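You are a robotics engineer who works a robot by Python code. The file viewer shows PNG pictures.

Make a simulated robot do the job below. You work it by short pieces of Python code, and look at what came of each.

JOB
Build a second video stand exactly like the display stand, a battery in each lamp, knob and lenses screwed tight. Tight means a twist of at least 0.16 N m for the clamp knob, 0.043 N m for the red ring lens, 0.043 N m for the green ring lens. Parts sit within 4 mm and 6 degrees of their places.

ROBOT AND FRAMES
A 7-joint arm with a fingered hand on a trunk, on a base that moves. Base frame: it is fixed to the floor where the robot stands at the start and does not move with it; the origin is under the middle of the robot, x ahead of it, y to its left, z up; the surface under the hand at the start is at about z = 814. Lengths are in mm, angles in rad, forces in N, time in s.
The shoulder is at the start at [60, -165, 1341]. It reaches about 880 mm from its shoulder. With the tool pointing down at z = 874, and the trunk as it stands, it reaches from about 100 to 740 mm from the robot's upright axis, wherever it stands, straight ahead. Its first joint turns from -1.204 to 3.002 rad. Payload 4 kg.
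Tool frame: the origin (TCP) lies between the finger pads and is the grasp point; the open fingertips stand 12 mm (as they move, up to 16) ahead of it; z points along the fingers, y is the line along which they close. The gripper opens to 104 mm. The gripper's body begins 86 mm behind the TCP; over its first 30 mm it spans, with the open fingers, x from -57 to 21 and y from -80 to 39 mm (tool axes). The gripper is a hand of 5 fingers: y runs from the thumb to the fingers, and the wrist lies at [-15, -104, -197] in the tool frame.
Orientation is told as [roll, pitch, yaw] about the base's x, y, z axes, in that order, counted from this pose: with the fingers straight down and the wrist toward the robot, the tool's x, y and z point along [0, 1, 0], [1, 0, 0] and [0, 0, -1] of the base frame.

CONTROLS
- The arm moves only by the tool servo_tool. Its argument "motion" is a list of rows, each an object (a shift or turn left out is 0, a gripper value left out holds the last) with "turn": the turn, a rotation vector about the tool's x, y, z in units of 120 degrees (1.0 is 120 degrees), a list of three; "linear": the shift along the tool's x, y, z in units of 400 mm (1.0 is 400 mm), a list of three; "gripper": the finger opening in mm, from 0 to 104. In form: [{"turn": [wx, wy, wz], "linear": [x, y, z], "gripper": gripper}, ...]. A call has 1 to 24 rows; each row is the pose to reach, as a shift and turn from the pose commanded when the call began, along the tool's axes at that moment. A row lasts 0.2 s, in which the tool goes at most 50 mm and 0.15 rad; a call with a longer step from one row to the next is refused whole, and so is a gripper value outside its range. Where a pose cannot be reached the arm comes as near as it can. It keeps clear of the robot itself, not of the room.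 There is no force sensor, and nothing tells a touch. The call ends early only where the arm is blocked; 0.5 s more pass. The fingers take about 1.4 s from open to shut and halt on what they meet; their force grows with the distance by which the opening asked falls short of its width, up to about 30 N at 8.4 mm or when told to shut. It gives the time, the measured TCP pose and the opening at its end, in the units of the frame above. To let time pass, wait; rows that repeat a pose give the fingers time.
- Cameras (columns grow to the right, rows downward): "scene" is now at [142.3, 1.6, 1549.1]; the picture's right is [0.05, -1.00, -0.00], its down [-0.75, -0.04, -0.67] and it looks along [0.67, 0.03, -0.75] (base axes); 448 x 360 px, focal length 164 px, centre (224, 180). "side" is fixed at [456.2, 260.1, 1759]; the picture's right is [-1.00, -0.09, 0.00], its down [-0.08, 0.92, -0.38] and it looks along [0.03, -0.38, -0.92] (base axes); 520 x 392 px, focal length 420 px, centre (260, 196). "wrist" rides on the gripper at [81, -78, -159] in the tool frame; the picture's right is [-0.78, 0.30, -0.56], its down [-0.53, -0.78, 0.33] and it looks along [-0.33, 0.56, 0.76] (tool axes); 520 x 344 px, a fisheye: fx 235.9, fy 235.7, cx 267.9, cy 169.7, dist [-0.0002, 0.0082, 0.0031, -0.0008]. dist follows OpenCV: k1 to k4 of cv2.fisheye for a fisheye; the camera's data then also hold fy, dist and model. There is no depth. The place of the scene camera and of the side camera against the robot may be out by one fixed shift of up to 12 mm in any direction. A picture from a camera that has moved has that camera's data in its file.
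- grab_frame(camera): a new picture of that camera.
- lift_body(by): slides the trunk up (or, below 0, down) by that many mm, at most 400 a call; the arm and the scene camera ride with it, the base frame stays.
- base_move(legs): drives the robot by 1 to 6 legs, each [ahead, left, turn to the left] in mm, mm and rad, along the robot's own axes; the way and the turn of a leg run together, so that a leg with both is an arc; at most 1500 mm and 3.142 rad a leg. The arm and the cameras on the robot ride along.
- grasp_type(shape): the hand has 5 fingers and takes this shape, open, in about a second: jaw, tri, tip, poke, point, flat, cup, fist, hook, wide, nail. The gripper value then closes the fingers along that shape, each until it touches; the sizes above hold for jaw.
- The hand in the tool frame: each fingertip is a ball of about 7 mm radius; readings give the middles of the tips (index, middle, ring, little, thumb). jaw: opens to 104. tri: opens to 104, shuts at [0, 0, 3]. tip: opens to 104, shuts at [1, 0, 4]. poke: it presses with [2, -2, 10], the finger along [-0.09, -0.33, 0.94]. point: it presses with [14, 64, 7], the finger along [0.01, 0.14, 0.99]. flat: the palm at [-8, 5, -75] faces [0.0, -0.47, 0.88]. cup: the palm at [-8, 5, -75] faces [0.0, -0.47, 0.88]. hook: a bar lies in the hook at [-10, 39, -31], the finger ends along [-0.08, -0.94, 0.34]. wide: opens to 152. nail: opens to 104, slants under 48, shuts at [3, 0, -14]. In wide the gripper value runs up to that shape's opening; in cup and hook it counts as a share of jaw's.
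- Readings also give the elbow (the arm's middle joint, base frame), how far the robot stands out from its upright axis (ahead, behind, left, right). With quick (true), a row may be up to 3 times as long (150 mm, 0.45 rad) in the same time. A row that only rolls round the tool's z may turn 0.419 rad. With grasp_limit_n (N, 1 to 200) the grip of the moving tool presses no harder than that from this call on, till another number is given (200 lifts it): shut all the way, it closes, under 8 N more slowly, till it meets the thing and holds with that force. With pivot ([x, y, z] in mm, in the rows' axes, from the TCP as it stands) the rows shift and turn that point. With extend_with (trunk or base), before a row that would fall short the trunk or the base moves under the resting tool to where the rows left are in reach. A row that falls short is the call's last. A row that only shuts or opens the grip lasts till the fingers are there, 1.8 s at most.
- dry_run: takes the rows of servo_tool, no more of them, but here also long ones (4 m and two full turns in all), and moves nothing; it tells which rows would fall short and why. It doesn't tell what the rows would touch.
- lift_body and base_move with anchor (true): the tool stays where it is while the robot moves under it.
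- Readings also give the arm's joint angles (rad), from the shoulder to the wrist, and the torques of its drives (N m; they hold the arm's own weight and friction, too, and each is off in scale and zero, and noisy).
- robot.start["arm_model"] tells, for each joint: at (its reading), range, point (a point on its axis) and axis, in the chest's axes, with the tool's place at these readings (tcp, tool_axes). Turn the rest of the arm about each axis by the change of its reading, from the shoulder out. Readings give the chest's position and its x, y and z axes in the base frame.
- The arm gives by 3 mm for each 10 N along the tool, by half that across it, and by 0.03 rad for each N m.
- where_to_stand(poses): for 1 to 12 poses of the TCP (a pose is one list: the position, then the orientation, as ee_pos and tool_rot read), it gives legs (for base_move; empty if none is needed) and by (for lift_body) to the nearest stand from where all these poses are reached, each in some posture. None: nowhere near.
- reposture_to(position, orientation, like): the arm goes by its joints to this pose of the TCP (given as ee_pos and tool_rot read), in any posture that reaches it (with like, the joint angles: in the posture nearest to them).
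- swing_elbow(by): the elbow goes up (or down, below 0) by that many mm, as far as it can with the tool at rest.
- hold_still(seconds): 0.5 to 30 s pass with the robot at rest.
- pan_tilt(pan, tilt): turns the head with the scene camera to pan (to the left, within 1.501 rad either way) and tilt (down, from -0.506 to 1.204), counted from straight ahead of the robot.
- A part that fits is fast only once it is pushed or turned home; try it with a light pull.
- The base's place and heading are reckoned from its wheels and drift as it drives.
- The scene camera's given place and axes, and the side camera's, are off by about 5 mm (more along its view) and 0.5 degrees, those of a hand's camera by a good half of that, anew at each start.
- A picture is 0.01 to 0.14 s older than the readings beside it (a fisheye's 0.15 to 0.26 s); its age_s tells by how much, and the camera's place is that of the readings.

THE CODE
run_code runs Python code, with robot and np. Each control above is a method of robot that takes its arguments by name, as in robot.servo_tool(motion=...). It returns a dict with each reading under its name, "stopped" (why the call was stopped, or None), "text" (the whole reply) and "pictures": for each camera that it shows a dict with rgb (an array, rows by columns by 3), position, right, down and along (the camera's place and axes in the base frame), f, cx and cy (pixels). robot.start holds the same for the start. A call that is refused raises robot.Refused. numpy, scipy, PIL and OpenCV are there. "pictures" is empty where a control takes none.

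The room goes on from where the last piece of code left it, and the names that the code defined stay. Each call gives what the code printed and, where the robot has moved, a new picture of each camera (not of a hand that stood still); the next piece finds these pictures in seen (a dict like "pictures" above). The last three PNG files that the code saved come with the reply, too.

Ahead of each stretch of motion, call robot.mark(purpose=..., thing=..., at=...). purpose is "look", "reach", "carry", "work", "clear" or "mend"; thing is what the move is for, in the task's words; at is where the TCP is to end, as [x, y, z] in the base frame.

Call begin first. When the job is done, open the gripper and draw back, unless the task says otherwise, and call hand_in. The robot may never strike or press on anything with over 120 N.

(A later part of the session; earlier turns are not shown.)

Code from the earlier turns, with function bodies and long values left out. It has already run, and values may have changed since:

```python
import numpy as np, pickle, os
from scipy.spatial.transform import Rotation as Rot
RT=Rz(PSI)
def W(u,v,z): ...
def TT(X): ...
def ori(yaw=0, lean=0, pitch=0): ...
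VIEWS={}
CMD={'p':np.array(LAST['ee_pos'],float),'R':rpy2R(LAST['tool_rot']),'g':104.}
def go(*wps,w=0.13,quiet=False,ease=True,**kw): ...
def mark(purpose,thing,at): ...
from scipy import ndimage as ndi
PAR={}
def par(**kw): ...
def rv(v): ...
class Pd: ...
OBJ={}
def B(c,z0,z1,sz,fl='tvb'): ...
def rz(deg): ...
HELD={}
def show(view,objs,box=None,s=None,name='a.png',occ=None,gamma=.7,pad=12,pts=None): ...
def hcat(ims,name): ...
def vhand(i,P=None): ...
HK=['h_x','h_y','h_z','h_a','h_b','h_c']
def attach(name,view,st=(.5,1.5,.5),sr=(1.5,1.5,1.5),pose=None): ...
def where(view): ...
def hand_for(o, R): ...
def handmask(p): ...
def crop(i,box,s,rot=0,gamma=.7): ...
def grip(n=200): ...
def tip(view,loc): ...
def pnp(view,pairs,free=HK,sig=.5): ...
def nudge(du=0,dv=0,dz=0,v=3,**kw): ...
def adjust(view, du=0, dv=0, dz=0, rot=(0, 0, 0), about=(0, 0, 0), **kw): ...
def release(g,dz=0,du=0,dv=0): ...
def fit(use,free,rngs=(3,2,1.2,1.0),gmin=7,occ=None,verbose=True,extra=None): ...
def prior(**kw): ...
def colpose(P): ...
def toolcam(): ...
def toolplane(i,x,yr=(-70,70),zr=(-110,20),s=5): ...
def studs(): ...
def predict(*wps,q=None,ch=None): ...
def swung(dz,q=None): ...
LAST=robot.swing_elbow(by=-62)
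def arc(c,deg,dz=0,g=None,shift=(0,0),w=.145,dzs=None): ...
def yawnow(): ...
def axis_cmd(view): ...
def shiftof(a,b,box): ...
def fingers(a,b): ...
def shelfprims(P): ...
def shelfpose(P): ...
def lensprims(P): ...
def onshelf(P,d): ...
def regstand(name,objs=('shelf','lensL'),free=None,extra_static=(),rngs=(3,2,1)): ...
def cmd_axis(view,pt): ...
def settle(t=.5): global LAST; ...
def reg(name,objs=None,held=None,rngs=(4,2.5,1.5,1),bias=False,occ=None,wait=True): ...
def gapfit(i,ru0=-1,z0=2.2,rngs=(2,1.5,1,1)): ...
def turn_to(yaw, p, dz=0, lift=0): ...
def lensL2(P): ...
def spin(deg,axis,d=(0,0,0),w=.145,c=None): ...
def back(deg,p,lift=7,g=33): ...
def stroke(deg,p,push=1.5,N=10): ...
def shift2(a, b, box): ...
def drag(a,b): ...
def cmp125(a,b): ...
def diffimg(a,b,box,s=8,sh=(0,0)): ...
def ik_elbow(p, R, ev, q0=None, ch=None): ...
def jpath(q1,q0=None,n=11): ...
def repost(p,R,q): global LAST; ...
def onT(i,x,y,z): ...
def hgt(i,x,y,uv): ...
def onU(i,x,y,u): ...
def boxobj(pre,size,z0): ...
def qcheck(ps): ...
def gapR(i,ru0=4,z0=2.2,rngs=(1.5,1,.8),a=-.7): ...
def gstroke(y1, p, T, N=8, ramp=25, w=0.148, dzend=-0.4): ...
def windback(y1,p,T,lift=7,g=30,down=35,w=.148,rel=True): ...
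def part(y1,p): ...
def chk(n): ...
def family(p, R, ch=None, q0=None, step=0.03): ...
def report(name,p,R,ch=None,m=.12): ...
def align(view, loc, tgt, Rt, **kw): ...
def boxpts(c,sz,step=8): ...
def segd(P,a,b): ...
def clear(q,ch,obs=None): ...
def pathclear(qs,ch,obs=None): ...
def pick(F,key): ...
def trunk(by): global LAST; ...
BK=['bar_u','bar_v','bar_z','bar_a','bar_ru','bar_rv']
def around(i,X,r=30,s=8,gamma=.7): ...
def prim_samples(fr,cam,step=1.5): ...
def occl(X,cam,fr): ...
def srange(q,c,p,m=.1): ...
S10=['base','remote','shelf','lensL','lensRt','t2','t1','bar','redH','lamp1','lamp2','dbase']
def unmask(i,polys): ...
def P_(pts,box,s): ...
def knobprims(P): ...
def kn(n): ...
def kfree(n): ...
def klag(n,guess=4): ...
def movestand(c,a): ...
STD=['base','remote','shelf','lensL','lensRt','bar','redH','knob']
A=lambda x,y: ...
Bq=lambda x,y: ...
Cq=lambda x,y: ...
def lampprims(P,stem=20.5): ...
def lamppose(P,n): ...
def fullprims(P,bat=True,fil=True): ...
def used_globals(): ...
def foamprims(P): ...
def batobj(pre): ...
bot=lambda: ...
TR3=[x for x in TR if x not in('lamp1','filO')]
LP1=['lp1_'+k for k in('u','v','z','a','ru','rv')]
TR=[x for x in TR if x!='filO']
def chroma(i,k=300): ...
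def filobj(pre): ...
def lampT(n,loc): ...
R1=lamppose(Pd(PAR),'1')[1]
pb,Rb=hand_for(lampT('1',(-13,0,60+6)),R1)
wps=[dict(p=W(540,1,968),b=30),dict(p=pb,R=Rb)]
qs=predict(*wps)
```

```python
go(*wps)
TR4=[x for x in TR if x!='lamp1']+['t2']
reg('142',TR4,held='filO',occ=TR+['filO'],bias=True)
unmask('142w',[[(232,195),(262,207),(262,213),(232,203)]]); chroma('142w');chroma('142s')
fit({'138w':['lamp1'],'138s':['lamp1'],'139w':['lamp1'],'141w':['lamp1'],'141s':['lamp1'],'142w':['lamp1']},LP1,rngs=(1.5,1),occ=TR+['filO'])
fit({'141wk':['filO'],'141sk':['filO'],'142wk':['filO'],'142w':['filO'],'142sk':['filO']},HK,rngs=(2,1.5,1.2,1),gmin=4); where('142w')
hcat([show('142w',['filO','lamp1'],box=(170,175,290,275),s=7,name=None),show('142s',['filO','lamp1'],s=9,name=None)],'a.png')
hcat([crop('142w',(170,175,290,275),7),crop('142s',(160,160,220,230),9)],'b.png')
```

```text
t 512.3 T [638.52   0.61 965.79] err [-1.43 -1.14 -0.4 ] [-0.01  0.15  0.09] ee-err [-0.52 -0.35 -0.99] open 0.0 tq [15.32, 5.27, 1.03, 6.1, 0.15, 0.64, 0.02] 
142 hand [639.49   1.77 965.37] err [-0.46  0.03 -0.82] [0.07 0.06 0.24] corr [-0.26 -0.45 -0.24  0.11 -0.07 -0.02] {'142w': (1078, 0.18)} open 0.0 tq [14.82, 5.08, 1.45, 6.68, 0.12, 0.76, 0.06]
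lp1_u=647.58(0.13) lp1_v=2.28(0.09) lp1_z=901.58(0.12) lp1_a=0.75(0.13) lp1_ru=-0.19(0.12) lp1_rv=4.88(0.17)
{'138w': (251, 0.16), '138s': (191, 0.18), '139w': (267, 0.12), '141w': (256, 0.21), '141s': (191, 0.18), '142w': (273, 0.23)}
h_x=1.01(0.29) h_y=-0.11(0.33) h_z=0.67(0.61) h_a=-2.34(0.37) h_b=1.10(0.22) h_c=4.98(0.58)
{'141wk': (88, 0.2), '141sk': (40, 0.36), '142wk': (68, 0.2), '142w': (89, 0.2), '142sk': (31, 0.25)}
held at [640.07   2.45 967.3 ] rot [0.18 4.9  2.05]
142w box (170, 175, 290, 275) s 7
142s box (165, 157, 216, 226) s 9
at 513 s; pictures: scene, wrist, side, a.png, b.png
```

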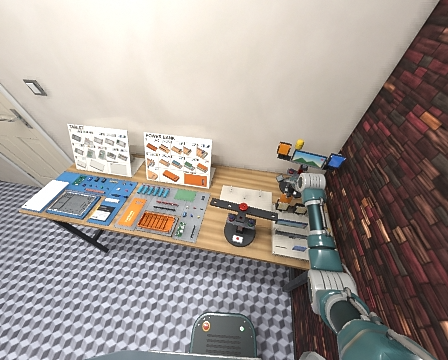

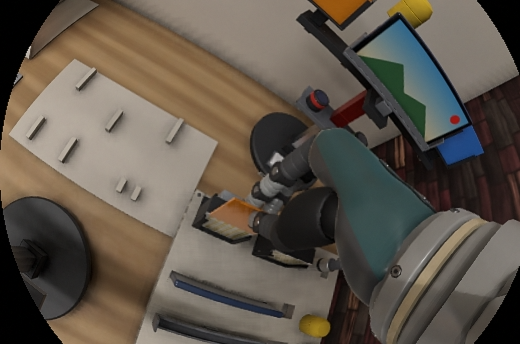

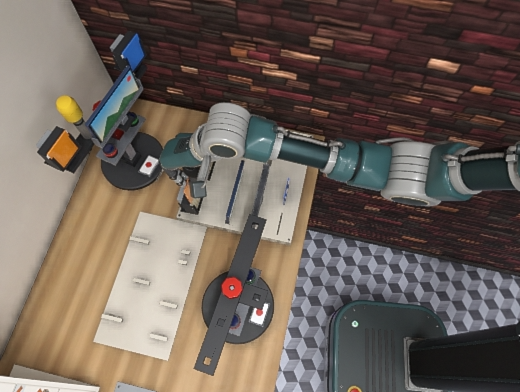

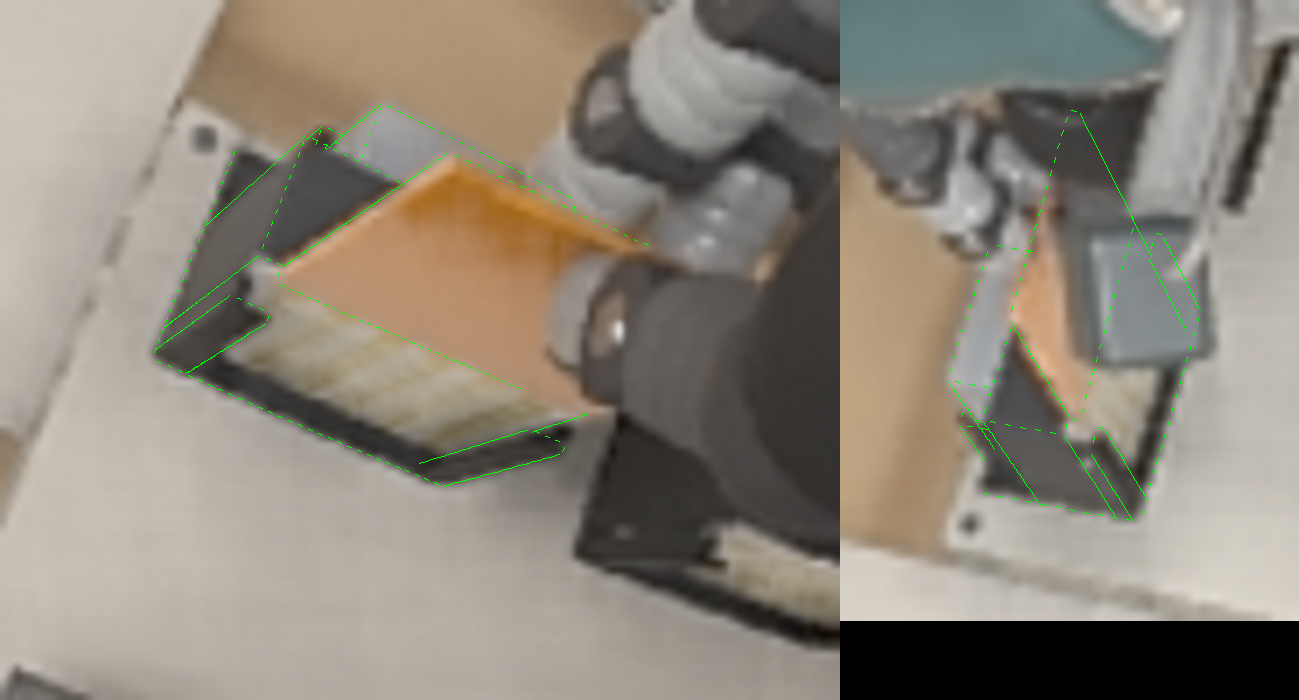

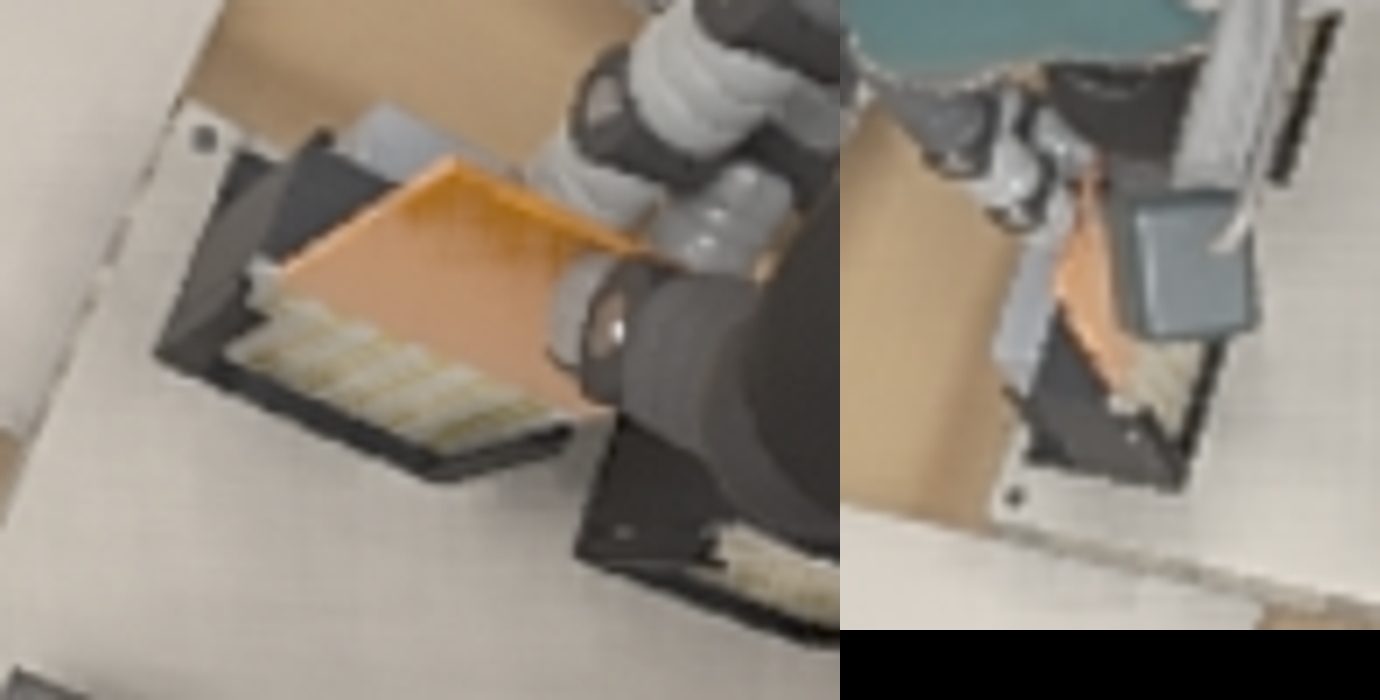

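```python
unmask('142w',[[(243,227),(252,231),(258,232),(258,237),(243,233)]]); chroma('142w')
FV={'141wk':['filO'],'141w':['filO'],'141sk':['filO'],'142wk':['filO'],'142w':['filO'],'142sk':['filO']}
fit(FV,HK,rngs=(1.5,1),gmin=4); where('142w')
def inlamp(n,X): o,R_=lamppose(Pd(PAR),n); return R_.T@(np.array(X)-o)
def fcorn(view,n): print('corners in lamp frame',[inlamp(n,tip(view,(0,s_*PAR['f_W']/2,-PAR['f_H']))).round(2) for s_ in(1,-1)],'top',inlamp(n,tip(view,(0,0,0))).round(2))
fcorn('142w','1')
R1=lamppose(Pd(PAR),'1')[1]
w1=align('142w',(0,0,-PAR['f_H']),lampT('1',(-13.4,0,2)),R1,v=6)
w2=dict(p=w1['p']+RT@R1@[.3,0,-8.5],v=5)
go(w1,w2)
reg('143',TR4+['lamp1'],held='filO',occ=TR+['filO'])
unmask('143w',[[(232,195),(262,207),(262,213),(232,203)],[(243,227),(252,231),(258,232),(258,237),(243,233)]]); chroma('143w');chroma('143s')
fcorn('143w','1')
hcat([show('143w',['filO','lamp1'],box=(190,190,270,255),s=10,name=None),crop('143w',(190,190,270,255),10)],'a.png')
hcat([show('143s',['filO','lamp1'],box=(165,170,215,225),s=12,name=None),crop('143s',(165,170,215,225),12)],'b.png')
```

```text
h_x=0.78(0.26) h_y=-0.20(0.30) h_z=0.64(0.59) h_a=-2.19(0.30) h_b=1.09(0.19) h_c=4.50(0.38)
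{'141wk': (86, 0.19), '141w': (94, 0.12), '141sk': (40, 0.34), '142wk': (79, 0.23), '142w': (101, 0.18), '142sk': (30, 0.23)}
held at [639.96   2.22 967.32] rot [0.32 4.91 1.57]
corners in lamp frame [array([-13.61,  27.09,   4.91]), array([-12.83, -26.38,   4.47])] top [-13.19  -0.14  64.85]
shift [-0.41 -0.37 -2.66] rot [-0.54 -0.03 -0.79]
t 513.6 T [637.14   2.76 953.05] err [-1.95  0.94 -1.99] [ 0.2   0.09 -0.1 ] ee-err [-0.14  0.91 -1.04] open 0.0 tq [15.08, 4.35, 1.18, 6.78, 0.03, 0.8, 0.09] 
143 hand [638.32   2.16 954.04] err [-0.77  0.34 -1.  ] [ 0.13  0.05 -0.01] corr [ 0.65  0.13  0.01  0.08  0.04 -0.1 ] {'143w': (1323, 0.19)} open 0.0 tq [15.24, 4.39, 1.39, 6.66, 0.08, 0.7, 0.08]
corners in lamp frame [array([-13.26,  27.12,  -6.66]), array([-13.49, -26.35,  -6.73])] top [-13.39   0.31  53.47]
143w box (190, 190, 270, 255) s 10
143s box (165, 170, 215, 225) s 12
at 514 s; pictures: scene, wrist, side, a.png, b.png
```

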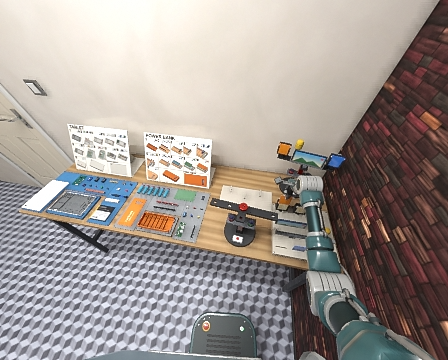

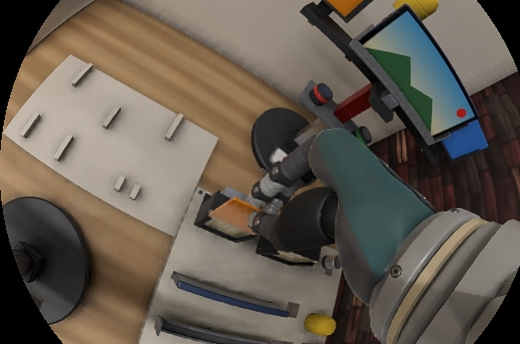

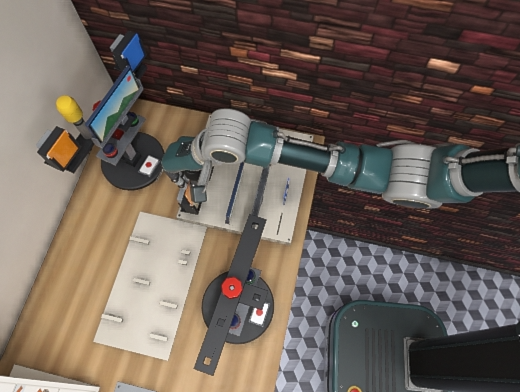

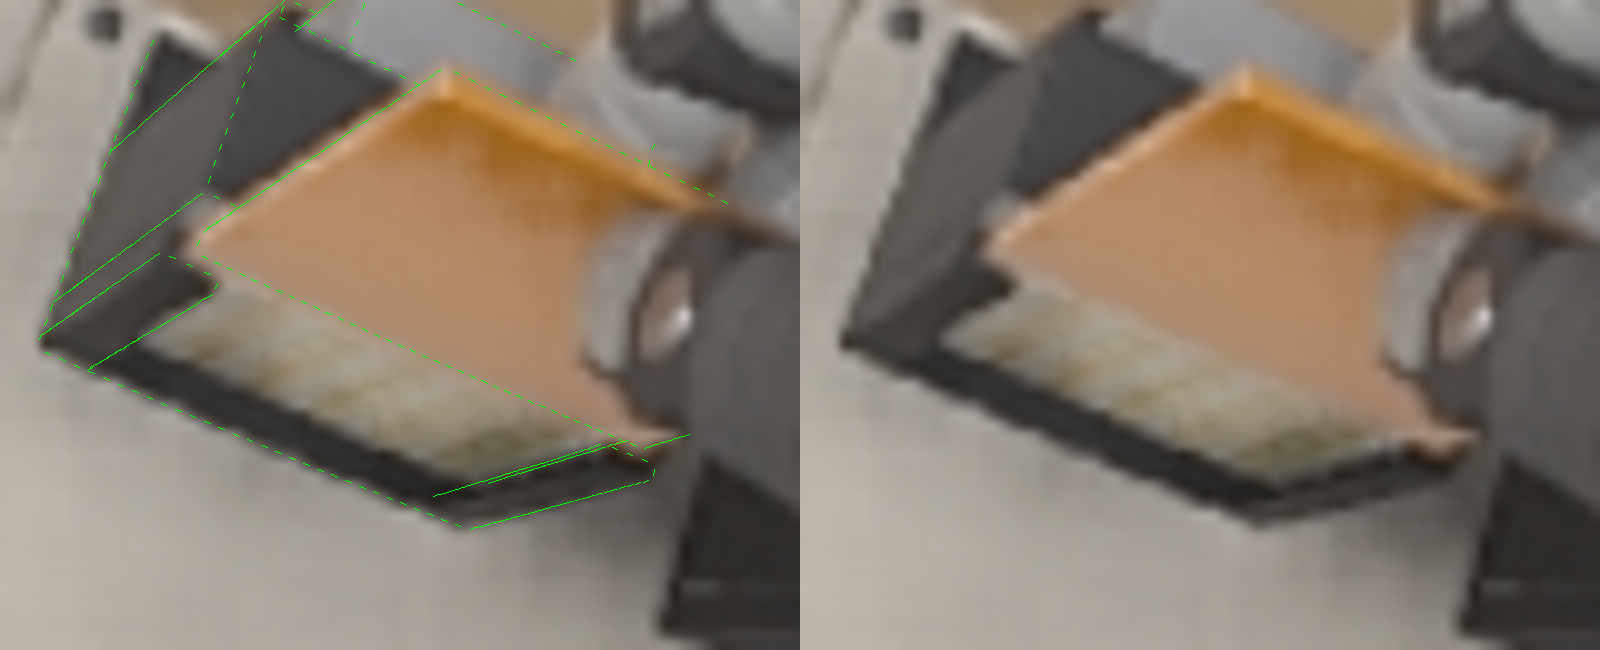

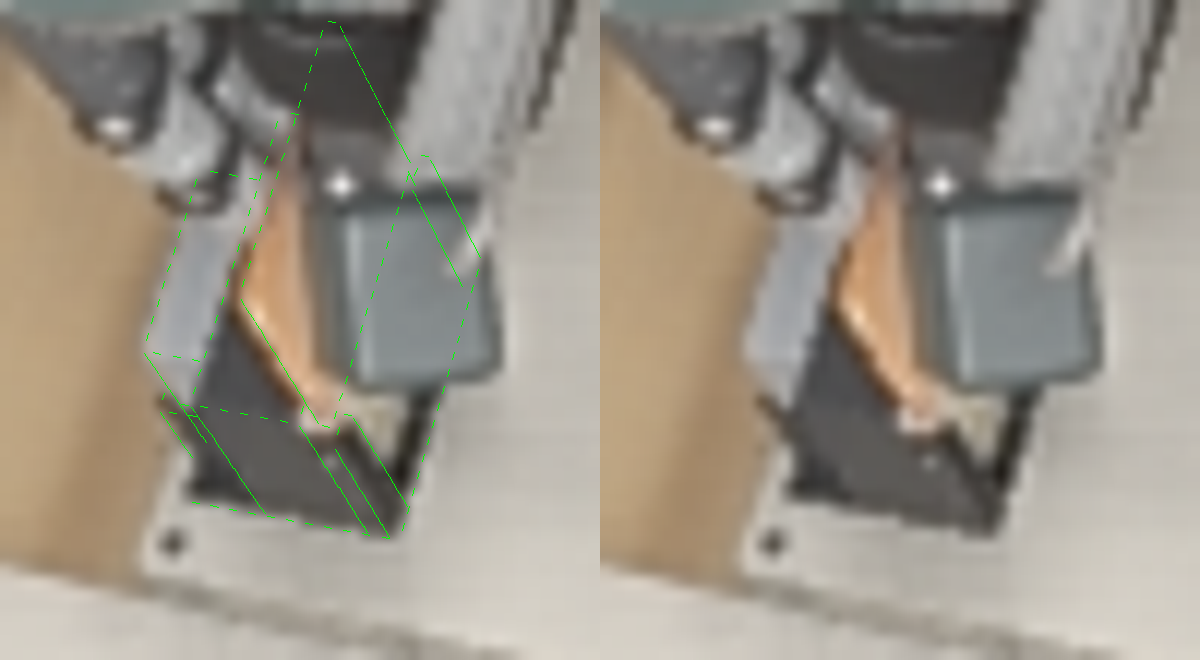

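```python
ax=RT@R1[:,2]
p1=CMD['p']+RT@R1@[.9,-.4,0]
go(dict(p=p1,v=2),dict(p=p1-ax*7,v=3))
reg('144',TR4+['lamp1'],held='filO',occ=TR+['filO'])
fcorn('144w','1'); print(shift2('143w','144w',(226,194,246,212)),LAST['fingertips'])
hcat([show('144w',['filO','lamp1'],box=(190,190,270,255),s=10,name=None),crop('144w',(190,190,270,255),10)],'a.png')
```

```text
t 515.2 T [637.38   1.76 947.47] err [-2.01  0.35 -0.52] [ 0.07  0.23 -0.12] ee-err [ 0.23  0.81 -0.79] open 0.0 tq [15.26, 5.14, 1.35, 6.44, 0.22, 0.82, 0.03] 
144 hand [639.58   1.46 947.17] err [ 0.19  0.04 -0.82] [0.15 0.05 0.02] corr [ 0.42  0.08  0.75  0.18 -0.01 -0.07] {'144w': (1297, 0.19)} open 0.0 tq [15.48, 5.08, 1.25, 6.83, 0.11, 0.71, 0.06]
corners in lamp frame [array([-11.45,  26.44, -13.4 ]), array([-11.64, -27.04, -13.48])] top [-11.55  -0.4   46.72]
(array([ 1.38, -0.8 ]), 0.88) [[8.4, 4.6, 3.7], [-9.1, 5.7, 3.9], [-25.0, -3.9, -65.4], [-36.4, -4.7, -70.6], [0.4, -7.7, 3.1]]
144w box (190, 190, 270, 255) s 10
at 516 s; pictures: scene, wrist, side, a.png
```

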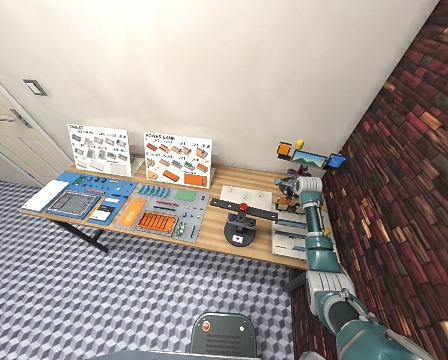

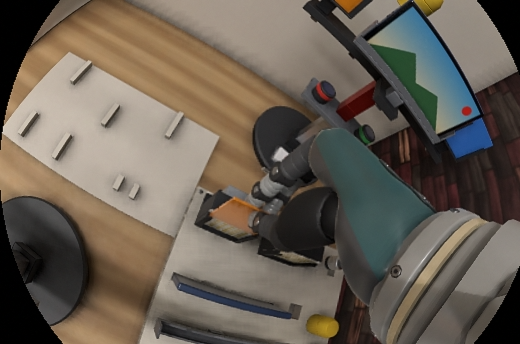

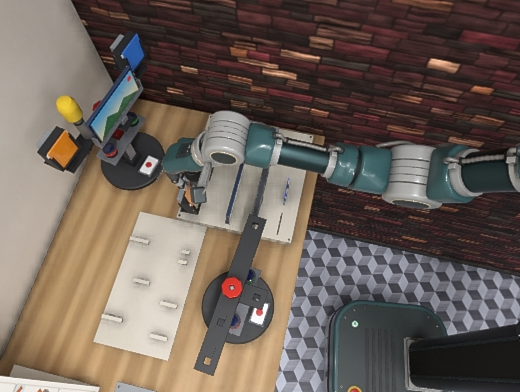

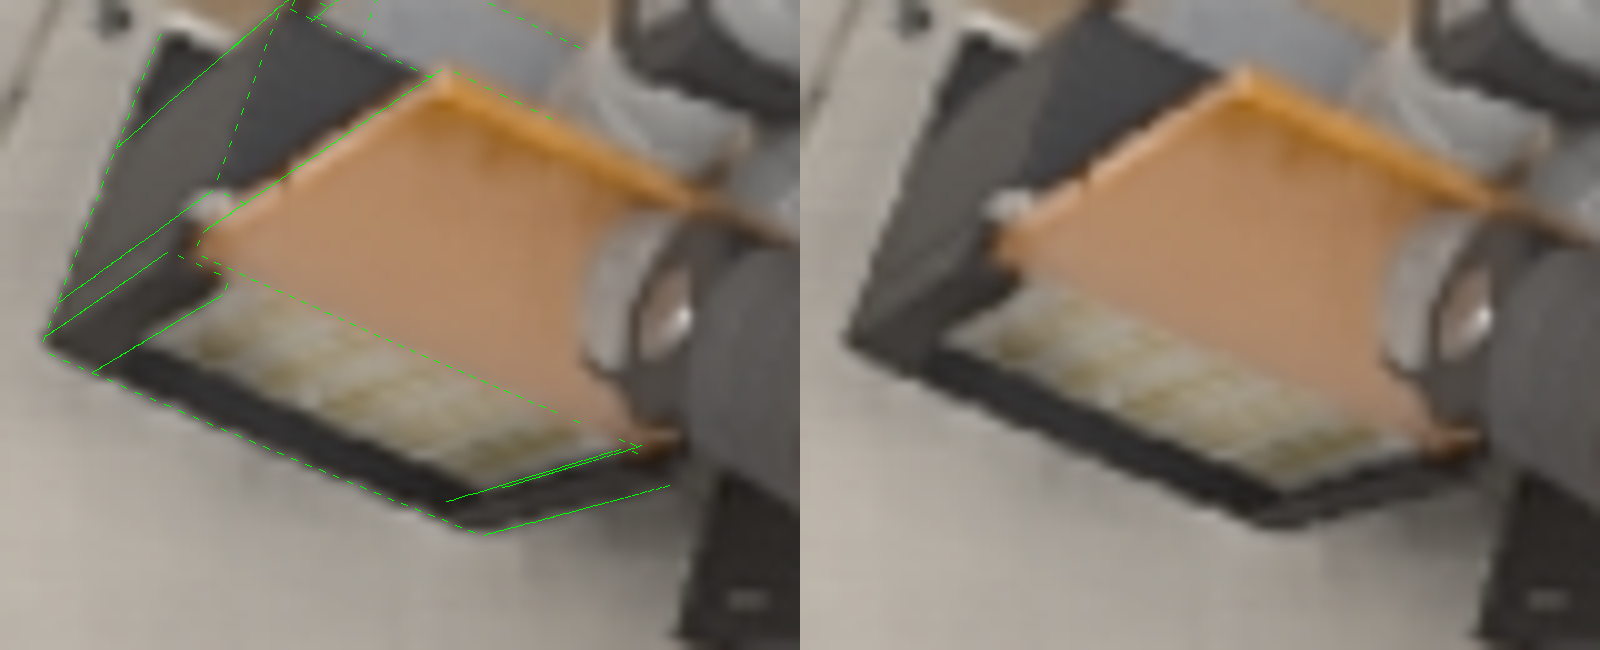

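```python
p1=CMD['p']+RT@R1@[-.8,.3,-6]
go(dict(p=p1,v=5),dict(p=p1-ax*23.5,v=8))
reg('145',TR4+['lamp1'],held='filO',occ=TR+['filO'])
fcorn('145w','1'); print(LAST['fingertips'])
hcat([show('145w',['filO','lamp1'],box=(190,180,280,265),s=9,name=None),crop('145w',(190,180,280,265),9)],'a.png')
```

```text
t 517.6 T [635.18   1.89 919.59] err [-0.9   0.3   0.92] [ 0.18  0.08 -0.02] ee-err [ 0.06 -0.55  1.84] open 0.0 tq [15.07, 5.17, 1.15, 6.83, 0.11, 0.66, 0.1] 
145 hand [635.76   1.5  919.13] err [-0.32 -0.09  0.46] [ 0.2   0.11 -0.03] corr [-0.49  0.08  0.72  0.02 -0.05  0.01] {'145w': (1221, 0.27)} open 0.0 tq [15.1, 4.98, 1.19, 6.58, 0.09, 0.69, 0.06]
corners in lamp frame [array([-12.91,  26.65, -41.64]), array([-13.14, -26.82, -41.77])] top [-12.97  -0.23  18.46]
[[8.4, 4.6, 3.7], [-9.1, 5.7, 3.9], [-25.0, -3.9, -65.4], [-36.4, -4.7, -70.6], [0.4, -7.7, 3.1]]
145w box (190, 180, 280, 265) s 9
at 518 s; pictures: scene, wrist, side, a.png
```

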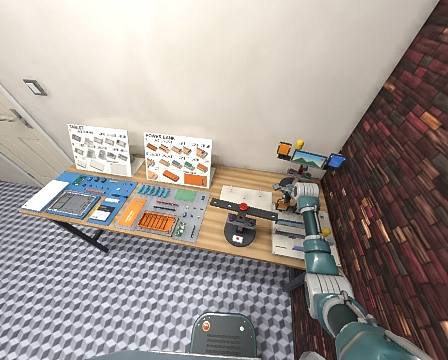

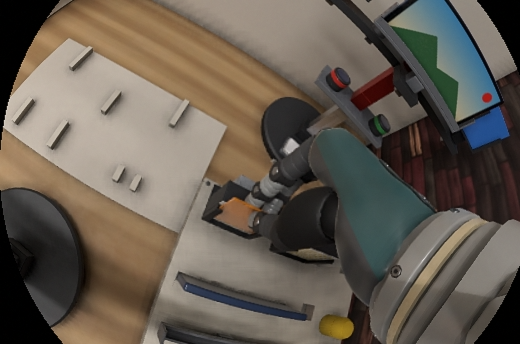

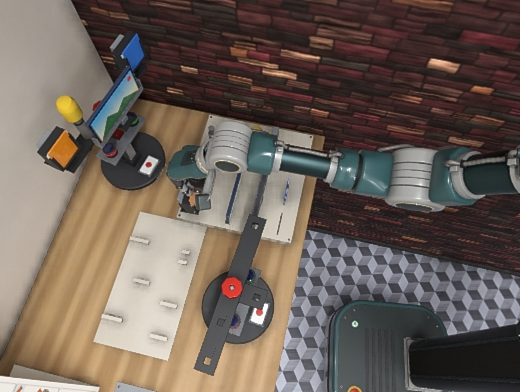

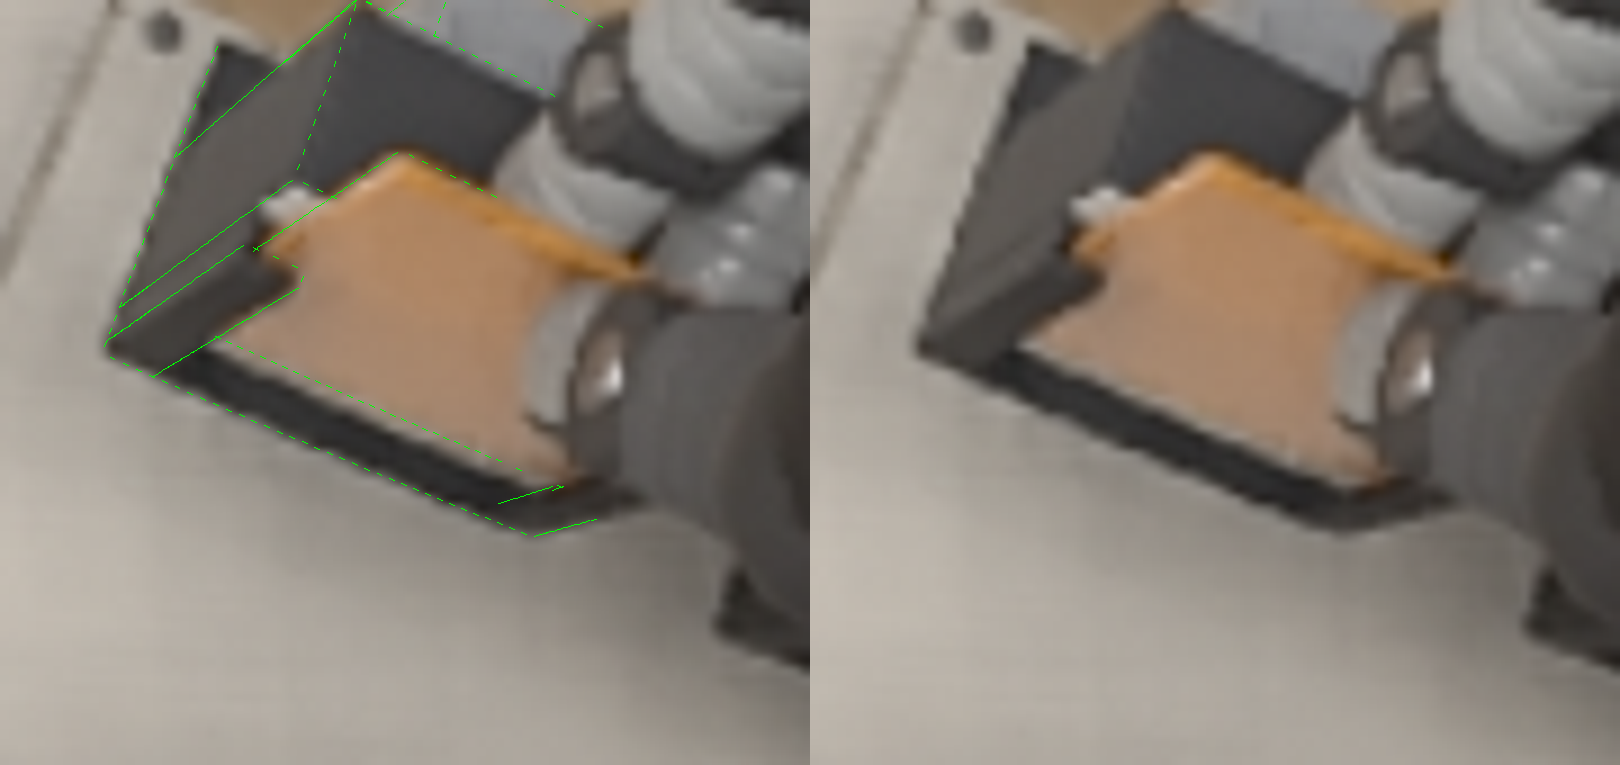

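```python
piv=RT@lampT('1',(6.5,0,-78.5)); Q_=rv(RT@np.radians([0,-4.7,0]))
p2=piv+Q_@(CMD['p']-piv)+W(0,0,-2); print(TT(p2-CMD['p']))
mark('work','orange filter',p2)
go(dict(p=p2,R=Q_@CMD['R'],v=3))
release(12)
HELD.clear()
par(lp1_u=(640,3),lp1_v=(2.1,1),lp1_z=(901.1,.5),lp1_a=(.4,1),lp1_ru=(0,1),lp1_rv=(0,3))
OBJ['lamp1']=lambda P:(*lamppose(P,'1'),fullprims(P,True,True))
par(lf_z=(4.7,4),lf_o=(-12.7,.7))
reg('146',TR4,occ=TR)
fit({'146w':['lamp1']},LP1+['lf_z','lf_o'],rngs=(3,2,1.2,1),occ=TR)
hcat([show('146w',['lamp1'],box=(190,175,280,265),s=9,name=None),crop('146w',(190,175,280,265),9)],'a.png')
```

```text
[-7.82  0.   -3.25]
t 519.2 T [630.06   1.07 916.08] err [ 1.8  -0.52  0.66] [ 0.09  0.22 -0.1 ] ee-err [ 0.84 -0.7   0.68] open 0.0 tq [14.74, 4.24, 1.26, 6.47, 0.12, 0.72, 0.06] 
146 hand [628.96   0.85 915.63] err [ 0.7  -0.74  0.21] [ 0.11  0.3  -0.01] corr [-0.12  0.65  0.08  0.03 -0.05 -0.06] {'146w': (866, 0.19)} open 10.3 tq [14.18, 4.68, 1.2, 6.79, 0.1, 0.83, 0.06]
lp1_u=640.58(0.25) lp1_v=2.57(0.18) lp1_z=900.96(0.44) lp1_a=0.52(0.18) lp1_ru=-0.36(0.21) lp1_rv=-0.24(0.22) lf_z=2.90(0.86) lf_o=-12.75(0.32)
{'146w': (321, 0.15)}
146w box (190, 175, 280, 265) s 9
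at 521 s; pictures: scene, wrist, side, a.png
```

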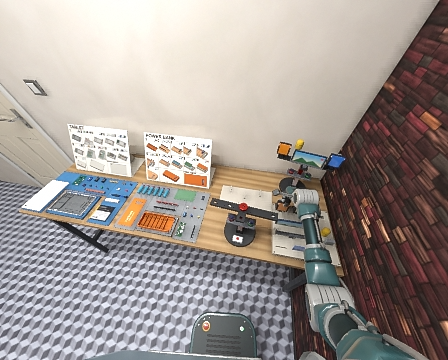

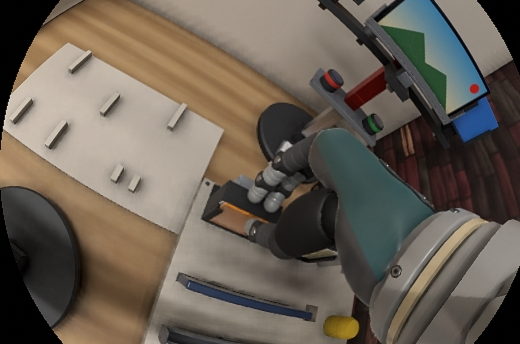

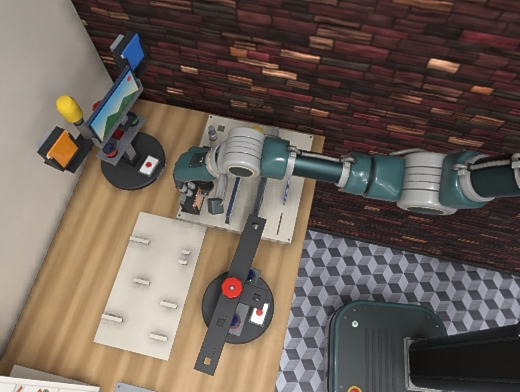

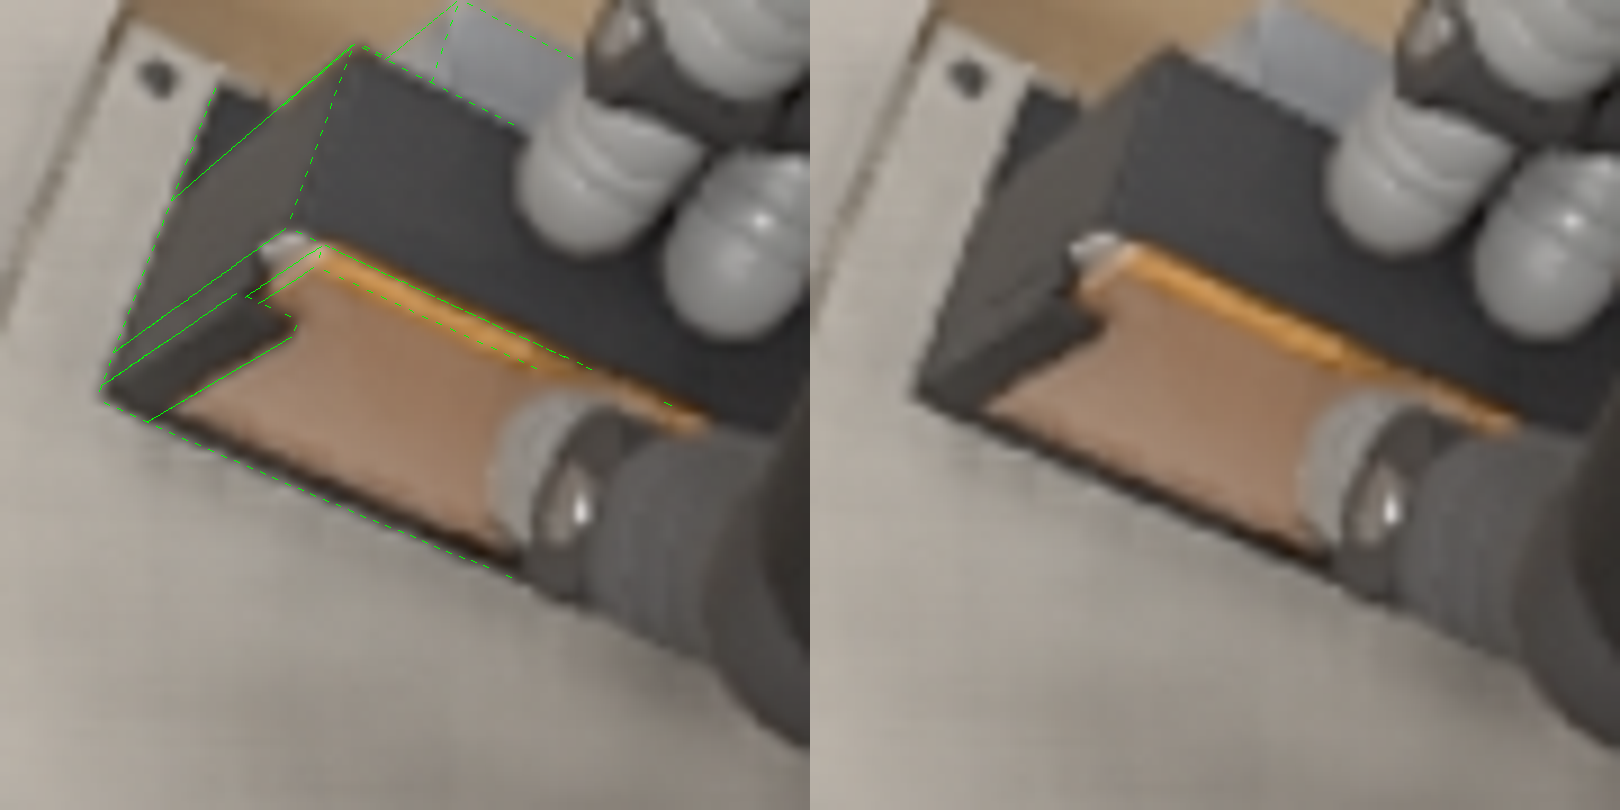

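```python
print(LAST['fingertips'])
ft=np.array(LAST['fingertips']); h_,Rh_=vhand('146w'); fc=TT(h_+Rh_@ft[:2].mean(0)); print(fc)
tgt=lampT('1',(-12.6,0,4.2)); du_=tgt[0]-fc[0]; dz_=tgt[2]+13.5-TT(h_)[2]; print(du_,dz_)
p0=CMD['p'].copy()
go(dict(p=p0+W(0,0,dz_+4),v=8,b=2),dict(p=p0+W(du_,1,dz_+4),v=10,b=2),dict(p=p0+W(du_,1,dz_-3),v=3))
reg('147',TR4,occ=TR); print(LAST['fingertips'])
fit({'147w':['lamp1']},LP1+['lf_z'],rngs=(3,2,1.2,1),occ=TR)
hcat([show('147w',['lamp1'],box=(200,160,300,255),s=8,name=None),crop('147w',(200,160,300,255),8)],'a.png')
```

```text
[[9.2, 12.9, 5.3], [-8.3, 13.2, 4.3], [-24.4, -6.9, -54.7], [-36.4, -8.1, -62.3], [-0.5, -13.5, 3.0]]
[642.12   0.55 911.12]
-14.159033462260709 2.978857979319173
t 522.6 T [613.82   2.09 916.09] err [-0.29 -0.5   0.7 ] [0.1  0.19 0.07] ee-err [-0.01  0.28  1.81] open 11.5 tq [12.88, 4.89, 1.16, 5.86, 0.03, 0.67, 0.06] 
147 hand [614.21   2.87 916.17] err [0.11 0.28 0.78] [0.13 0.21 0.04] corr [-0.44 -0.19  0.16  0.07 -0.04  0.01] {'147w': (880, 0.18)} open 12.1 tq [12.45, 4.89, 1.04, 5.85, 0.07, 0.62, 0.06]
[[9.4, 13.0, 3.8], [-8.3, 13.2, 4.3], [-24.4, -6.9, -54.7], [-36.4, -8.1, -62.3], [-0.5, -13.5, 3.0]]
lp1_u=640.74(0.26) lp1_v=2.26(0.19) lp1_z=900.87(0.41) lp1_a=0.91(0.19) lp1_ru=-0.13(0.23) lp1_rv=-0.11(0.28) lf_z=4.55(0.55)
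{'147w': (298, 0.27)}
147w box (200, 160, 300, 255) s 8
at 523 s; pictures: scene, wrist, side, a.png
```

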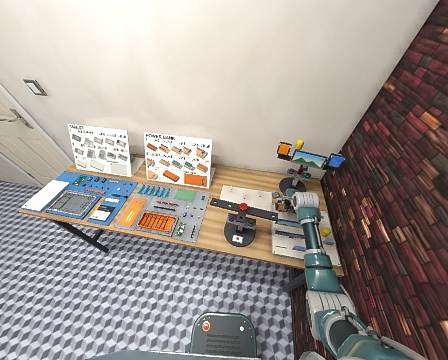

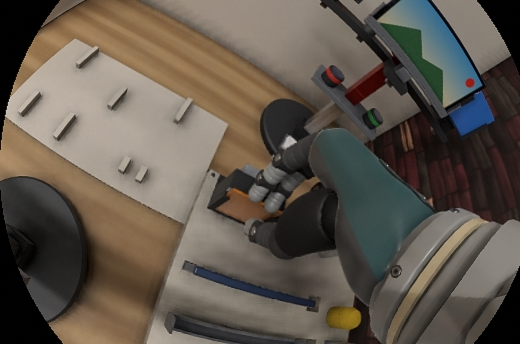

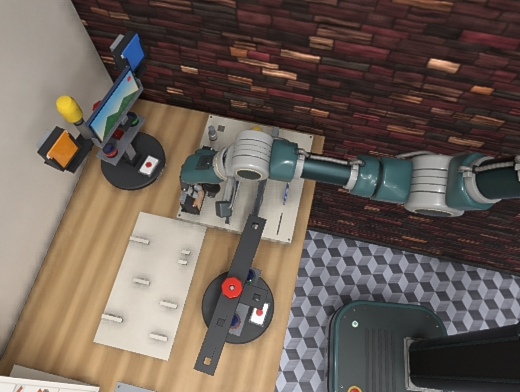

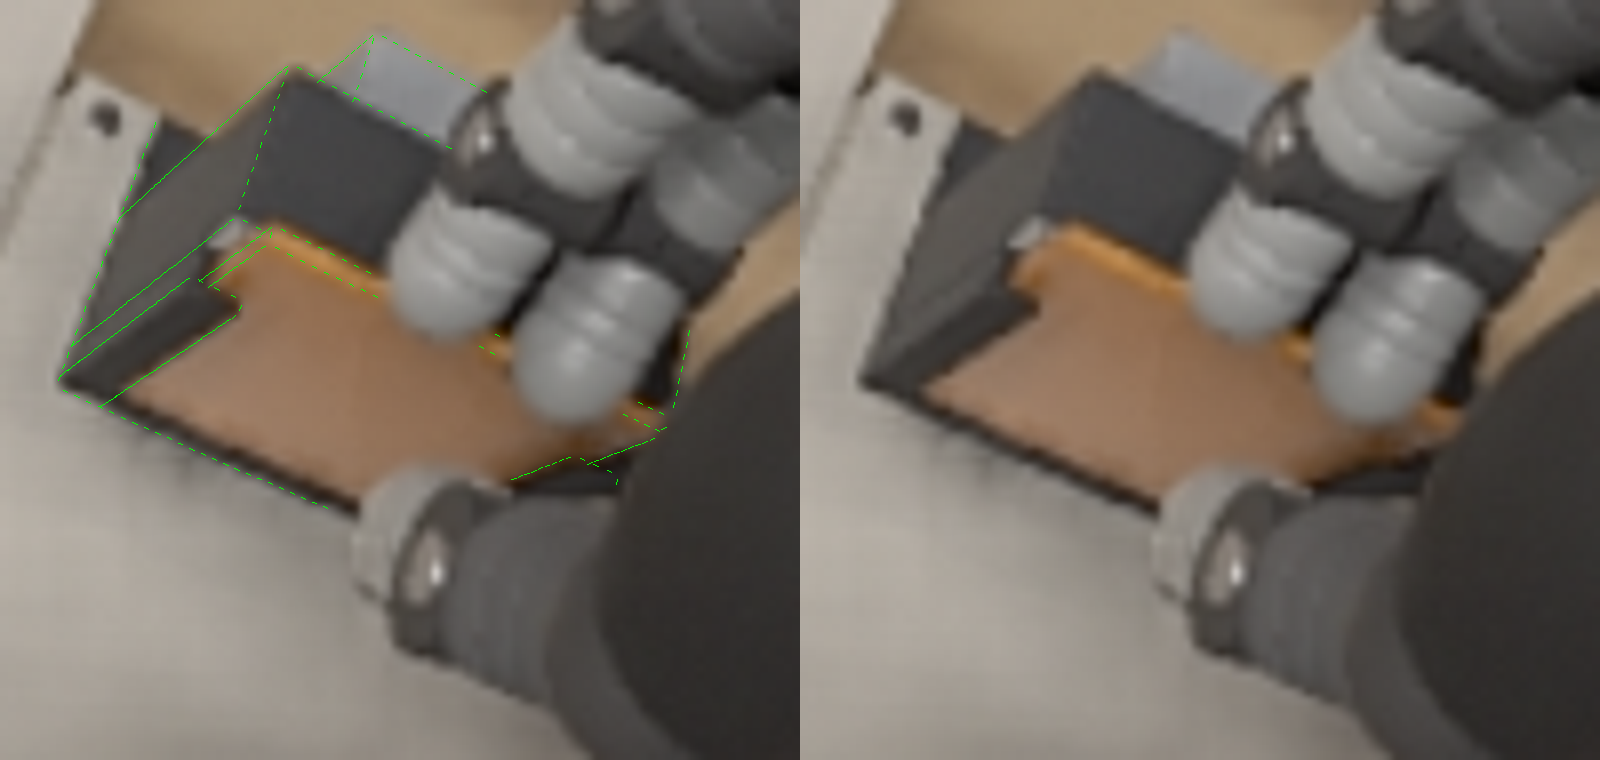

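```python
ch=np.array(LAST['chest position']); print(ch)
for ln in(15,20,25):
    Rg=ori(90.6,ln); pg=W(638.2,3.2,891.5)
    print('lean',ln)
    wps=[dict(p=CMD['p']+W(0,0,16),v=15,b=8),dict(p=pg+W(0,0,42),R=Rg,g=68,b=8),dict(p=pg,v=12)]
    wps2=wps+[dict(p=pg+W(0,0,40),v=12,b=15),dict(p=W(600,120,1130),b=60),dict(p=W(498,325,1130),R=ori(85,ln)),dict(p=W(498,325,1092))]
    qs=predict(*wps); qs=predict(*wps2); pathclear(qs,ch,['bar','stand','disp'])
print(BK,{k:round(PAR[k],2) for k in BK}); print(STD,S10)
```

```text
[  11.1  194.3 1407.3]
lean 15
end q [ 0.73  0.45 -0.33  0.58  1.3  -1.2  -1.98] elbow [ 300.92  -68.98 1189.61] min elbow v -106.0 min wrist v -102.0 limit margins [1.43 0.67 2.23 0.55 1.57 0.75 1.02]
end q [ 0.61  0.25 -0.66  1.78  0.76 -1.4  -0.6 ] elbow [ 275.78   -3.14 1145.04] min elbow v -109.0 min wrist v -102.0 limit margins [1.43 0.65 1.9  0.58 1.57 0.52 1.05]
clearance upper,fore,wrist,hand,cam [171.  79.  63.  59.  34.] at [31  0  0  0  4] of 34
lean 20
end q [ 0.64  0.48 -0.34  0.72  1.34 -1.13 -1.98] elbow [ 279.63  -83.1  1175.46] min elbow v -114.0 min wrist v -102.0 limit margins [1.43 0.67 2.23 0.68 1.52 0.83 1.02]
end q [ 0.6   0.27 -0.7   1.83  0.69 -1.35 -0.59] elbow [ 271.37  -11.94 1143.13] min elbow v -122.0 min wrist v -102.0 limit margins [1.43 0.67 1.86 0.65 1.52 0.57 1.04]
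clearance upper,fore,wrist,hand,cam [176.  79.  63.  59.  30.] at [31  0  0  0  4] of 34
lean 25
end q [ 0.57  0.51 -0.35  0.82  1.4  -1.05 -2.01] elbow [ 261.58  -95.04 1166.21] min elbow v -122.0 min wrist v -102.0 limit margins [1.43 0.67 2.21 0.79 1.47 0.92 0.99]
end q [ 0.58  0.3  -0.74  1.88  0.61 -1.3  -0.58] elbow [ 266.08  -19.4  1140.62] min elbow v -136.0 min wrist v -102.0 limit margins [1.43 0.67 1.83 0.6  1.47 0.62 1.01]
clearance upper,fore,wrist,hand,cam [181.  79.  63.  59.  25.] at [31  0  0  0  5] of 34
['bar_u', 'bar_v', 'bar_z', 'bar_a', 'bar_ru', 'bar_rv'] {'bar_u': 489.33, 'bar_v': 203.66, 'bar_z': 1024.02, 'bar_a': -5.02, 'bar_ru': 0.2, 'bar_rv': 1.02}
['base', 'remote', 'shelf', 'lensL', 'lensRt', 'bar', 'redH', 'knob'] ['base', 'remote', 'shelf', 'lensL', 'lensRt', 't2', 't1', 'bar', 'redH', 'lamp1', 'lamp2', 'dbase']
at 523 s; pictures: none, as the robot has not moved
```

```python
nudge(dz=-1.6,quiet=True); print(LAST['joint torques'])
Rg=ori(90.6,20); pg=W(636.8,3.2,891.3)
mark('reach','lamp',pg)
go(dict(p=CMD['p']+W(0,0,18),v=15,b=8),dict(p=pg+W(-3,0,42),R=Rg,g=68,b=8),dict(p=pg+W(0,0,27),v=12),w=.145)
TR4=[x for x in TR if x!='lamp1']+['t2']
reg('148',TR4,occ=TR,bias=True); print(LAST['fingertips'])
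fit({'147w':['lamp1'],'148w':['lamp1'],'148s':['lamp1']},LP1+['lf_z','lb_z'],rngs=(2,1.2,1),occ=TR)
show('148w',TR,box=(0,0,520,344),s=2,name='b.png')
hcat([show('148w',['lamp1'],s=8,name=None),show('148s',['lamp1'],s=9,name=None)],'a.png')
```

```text
[11.65, 3.68, 0.72, 5.11, 0.04, 0.45, 0.05]
t 527.0 T [638.88   0.95 917.33] err [ 2.08 -2.25 -0.97] [-0.06  0.06 -0.09] ee-err [ 1.12 -0.4  -1.8 ] open 69.4 tq [16.28, 6.69, 3.09, 4.89, 0.9, 0.31, 0.07] 
148 hand [638.27   1.75 916.62] err [ 1.47 -1.45 -1.68] [-0.07  0.09 -0.  ] corr [-0.25  0.29 -0.22  0.05 -0.06 -0.09] {'148w': (1109, 0.18)} open 69.4 tq [16.28, 6.32, 3.08, 5.22, 0.94, 0.22, 0.1]
[[8.2, 40.6, 3.3], [-9.3, 41.1, 4.0], [-24.4, -6.9, -54.7], [-36.4, -8.1, -62.3], [0.5, -42.5, 2.7]]
lp1_u=640.71(0.11) lp1_v=2.31(0.09) lp1_z=900.69(0.16) lp1_a=0.86(0.13) lp1_ru=-0.09(0.14) lp1_rv=-0.04(0.17) lf_z=4.32(0.26) lb_z=-6.15(0.21)
{'147w': (297, 0.25), '148w': (445, 0.23), '148s': (159, 0.36)}
148w box (0, 0, 520, 344) s 2
148w box (174, 165, 277, 261) s 8
148s box (167, 168, 217, 227) s 9
at 528 s; pictures: scene, wrist, side, b.png, a.png
```

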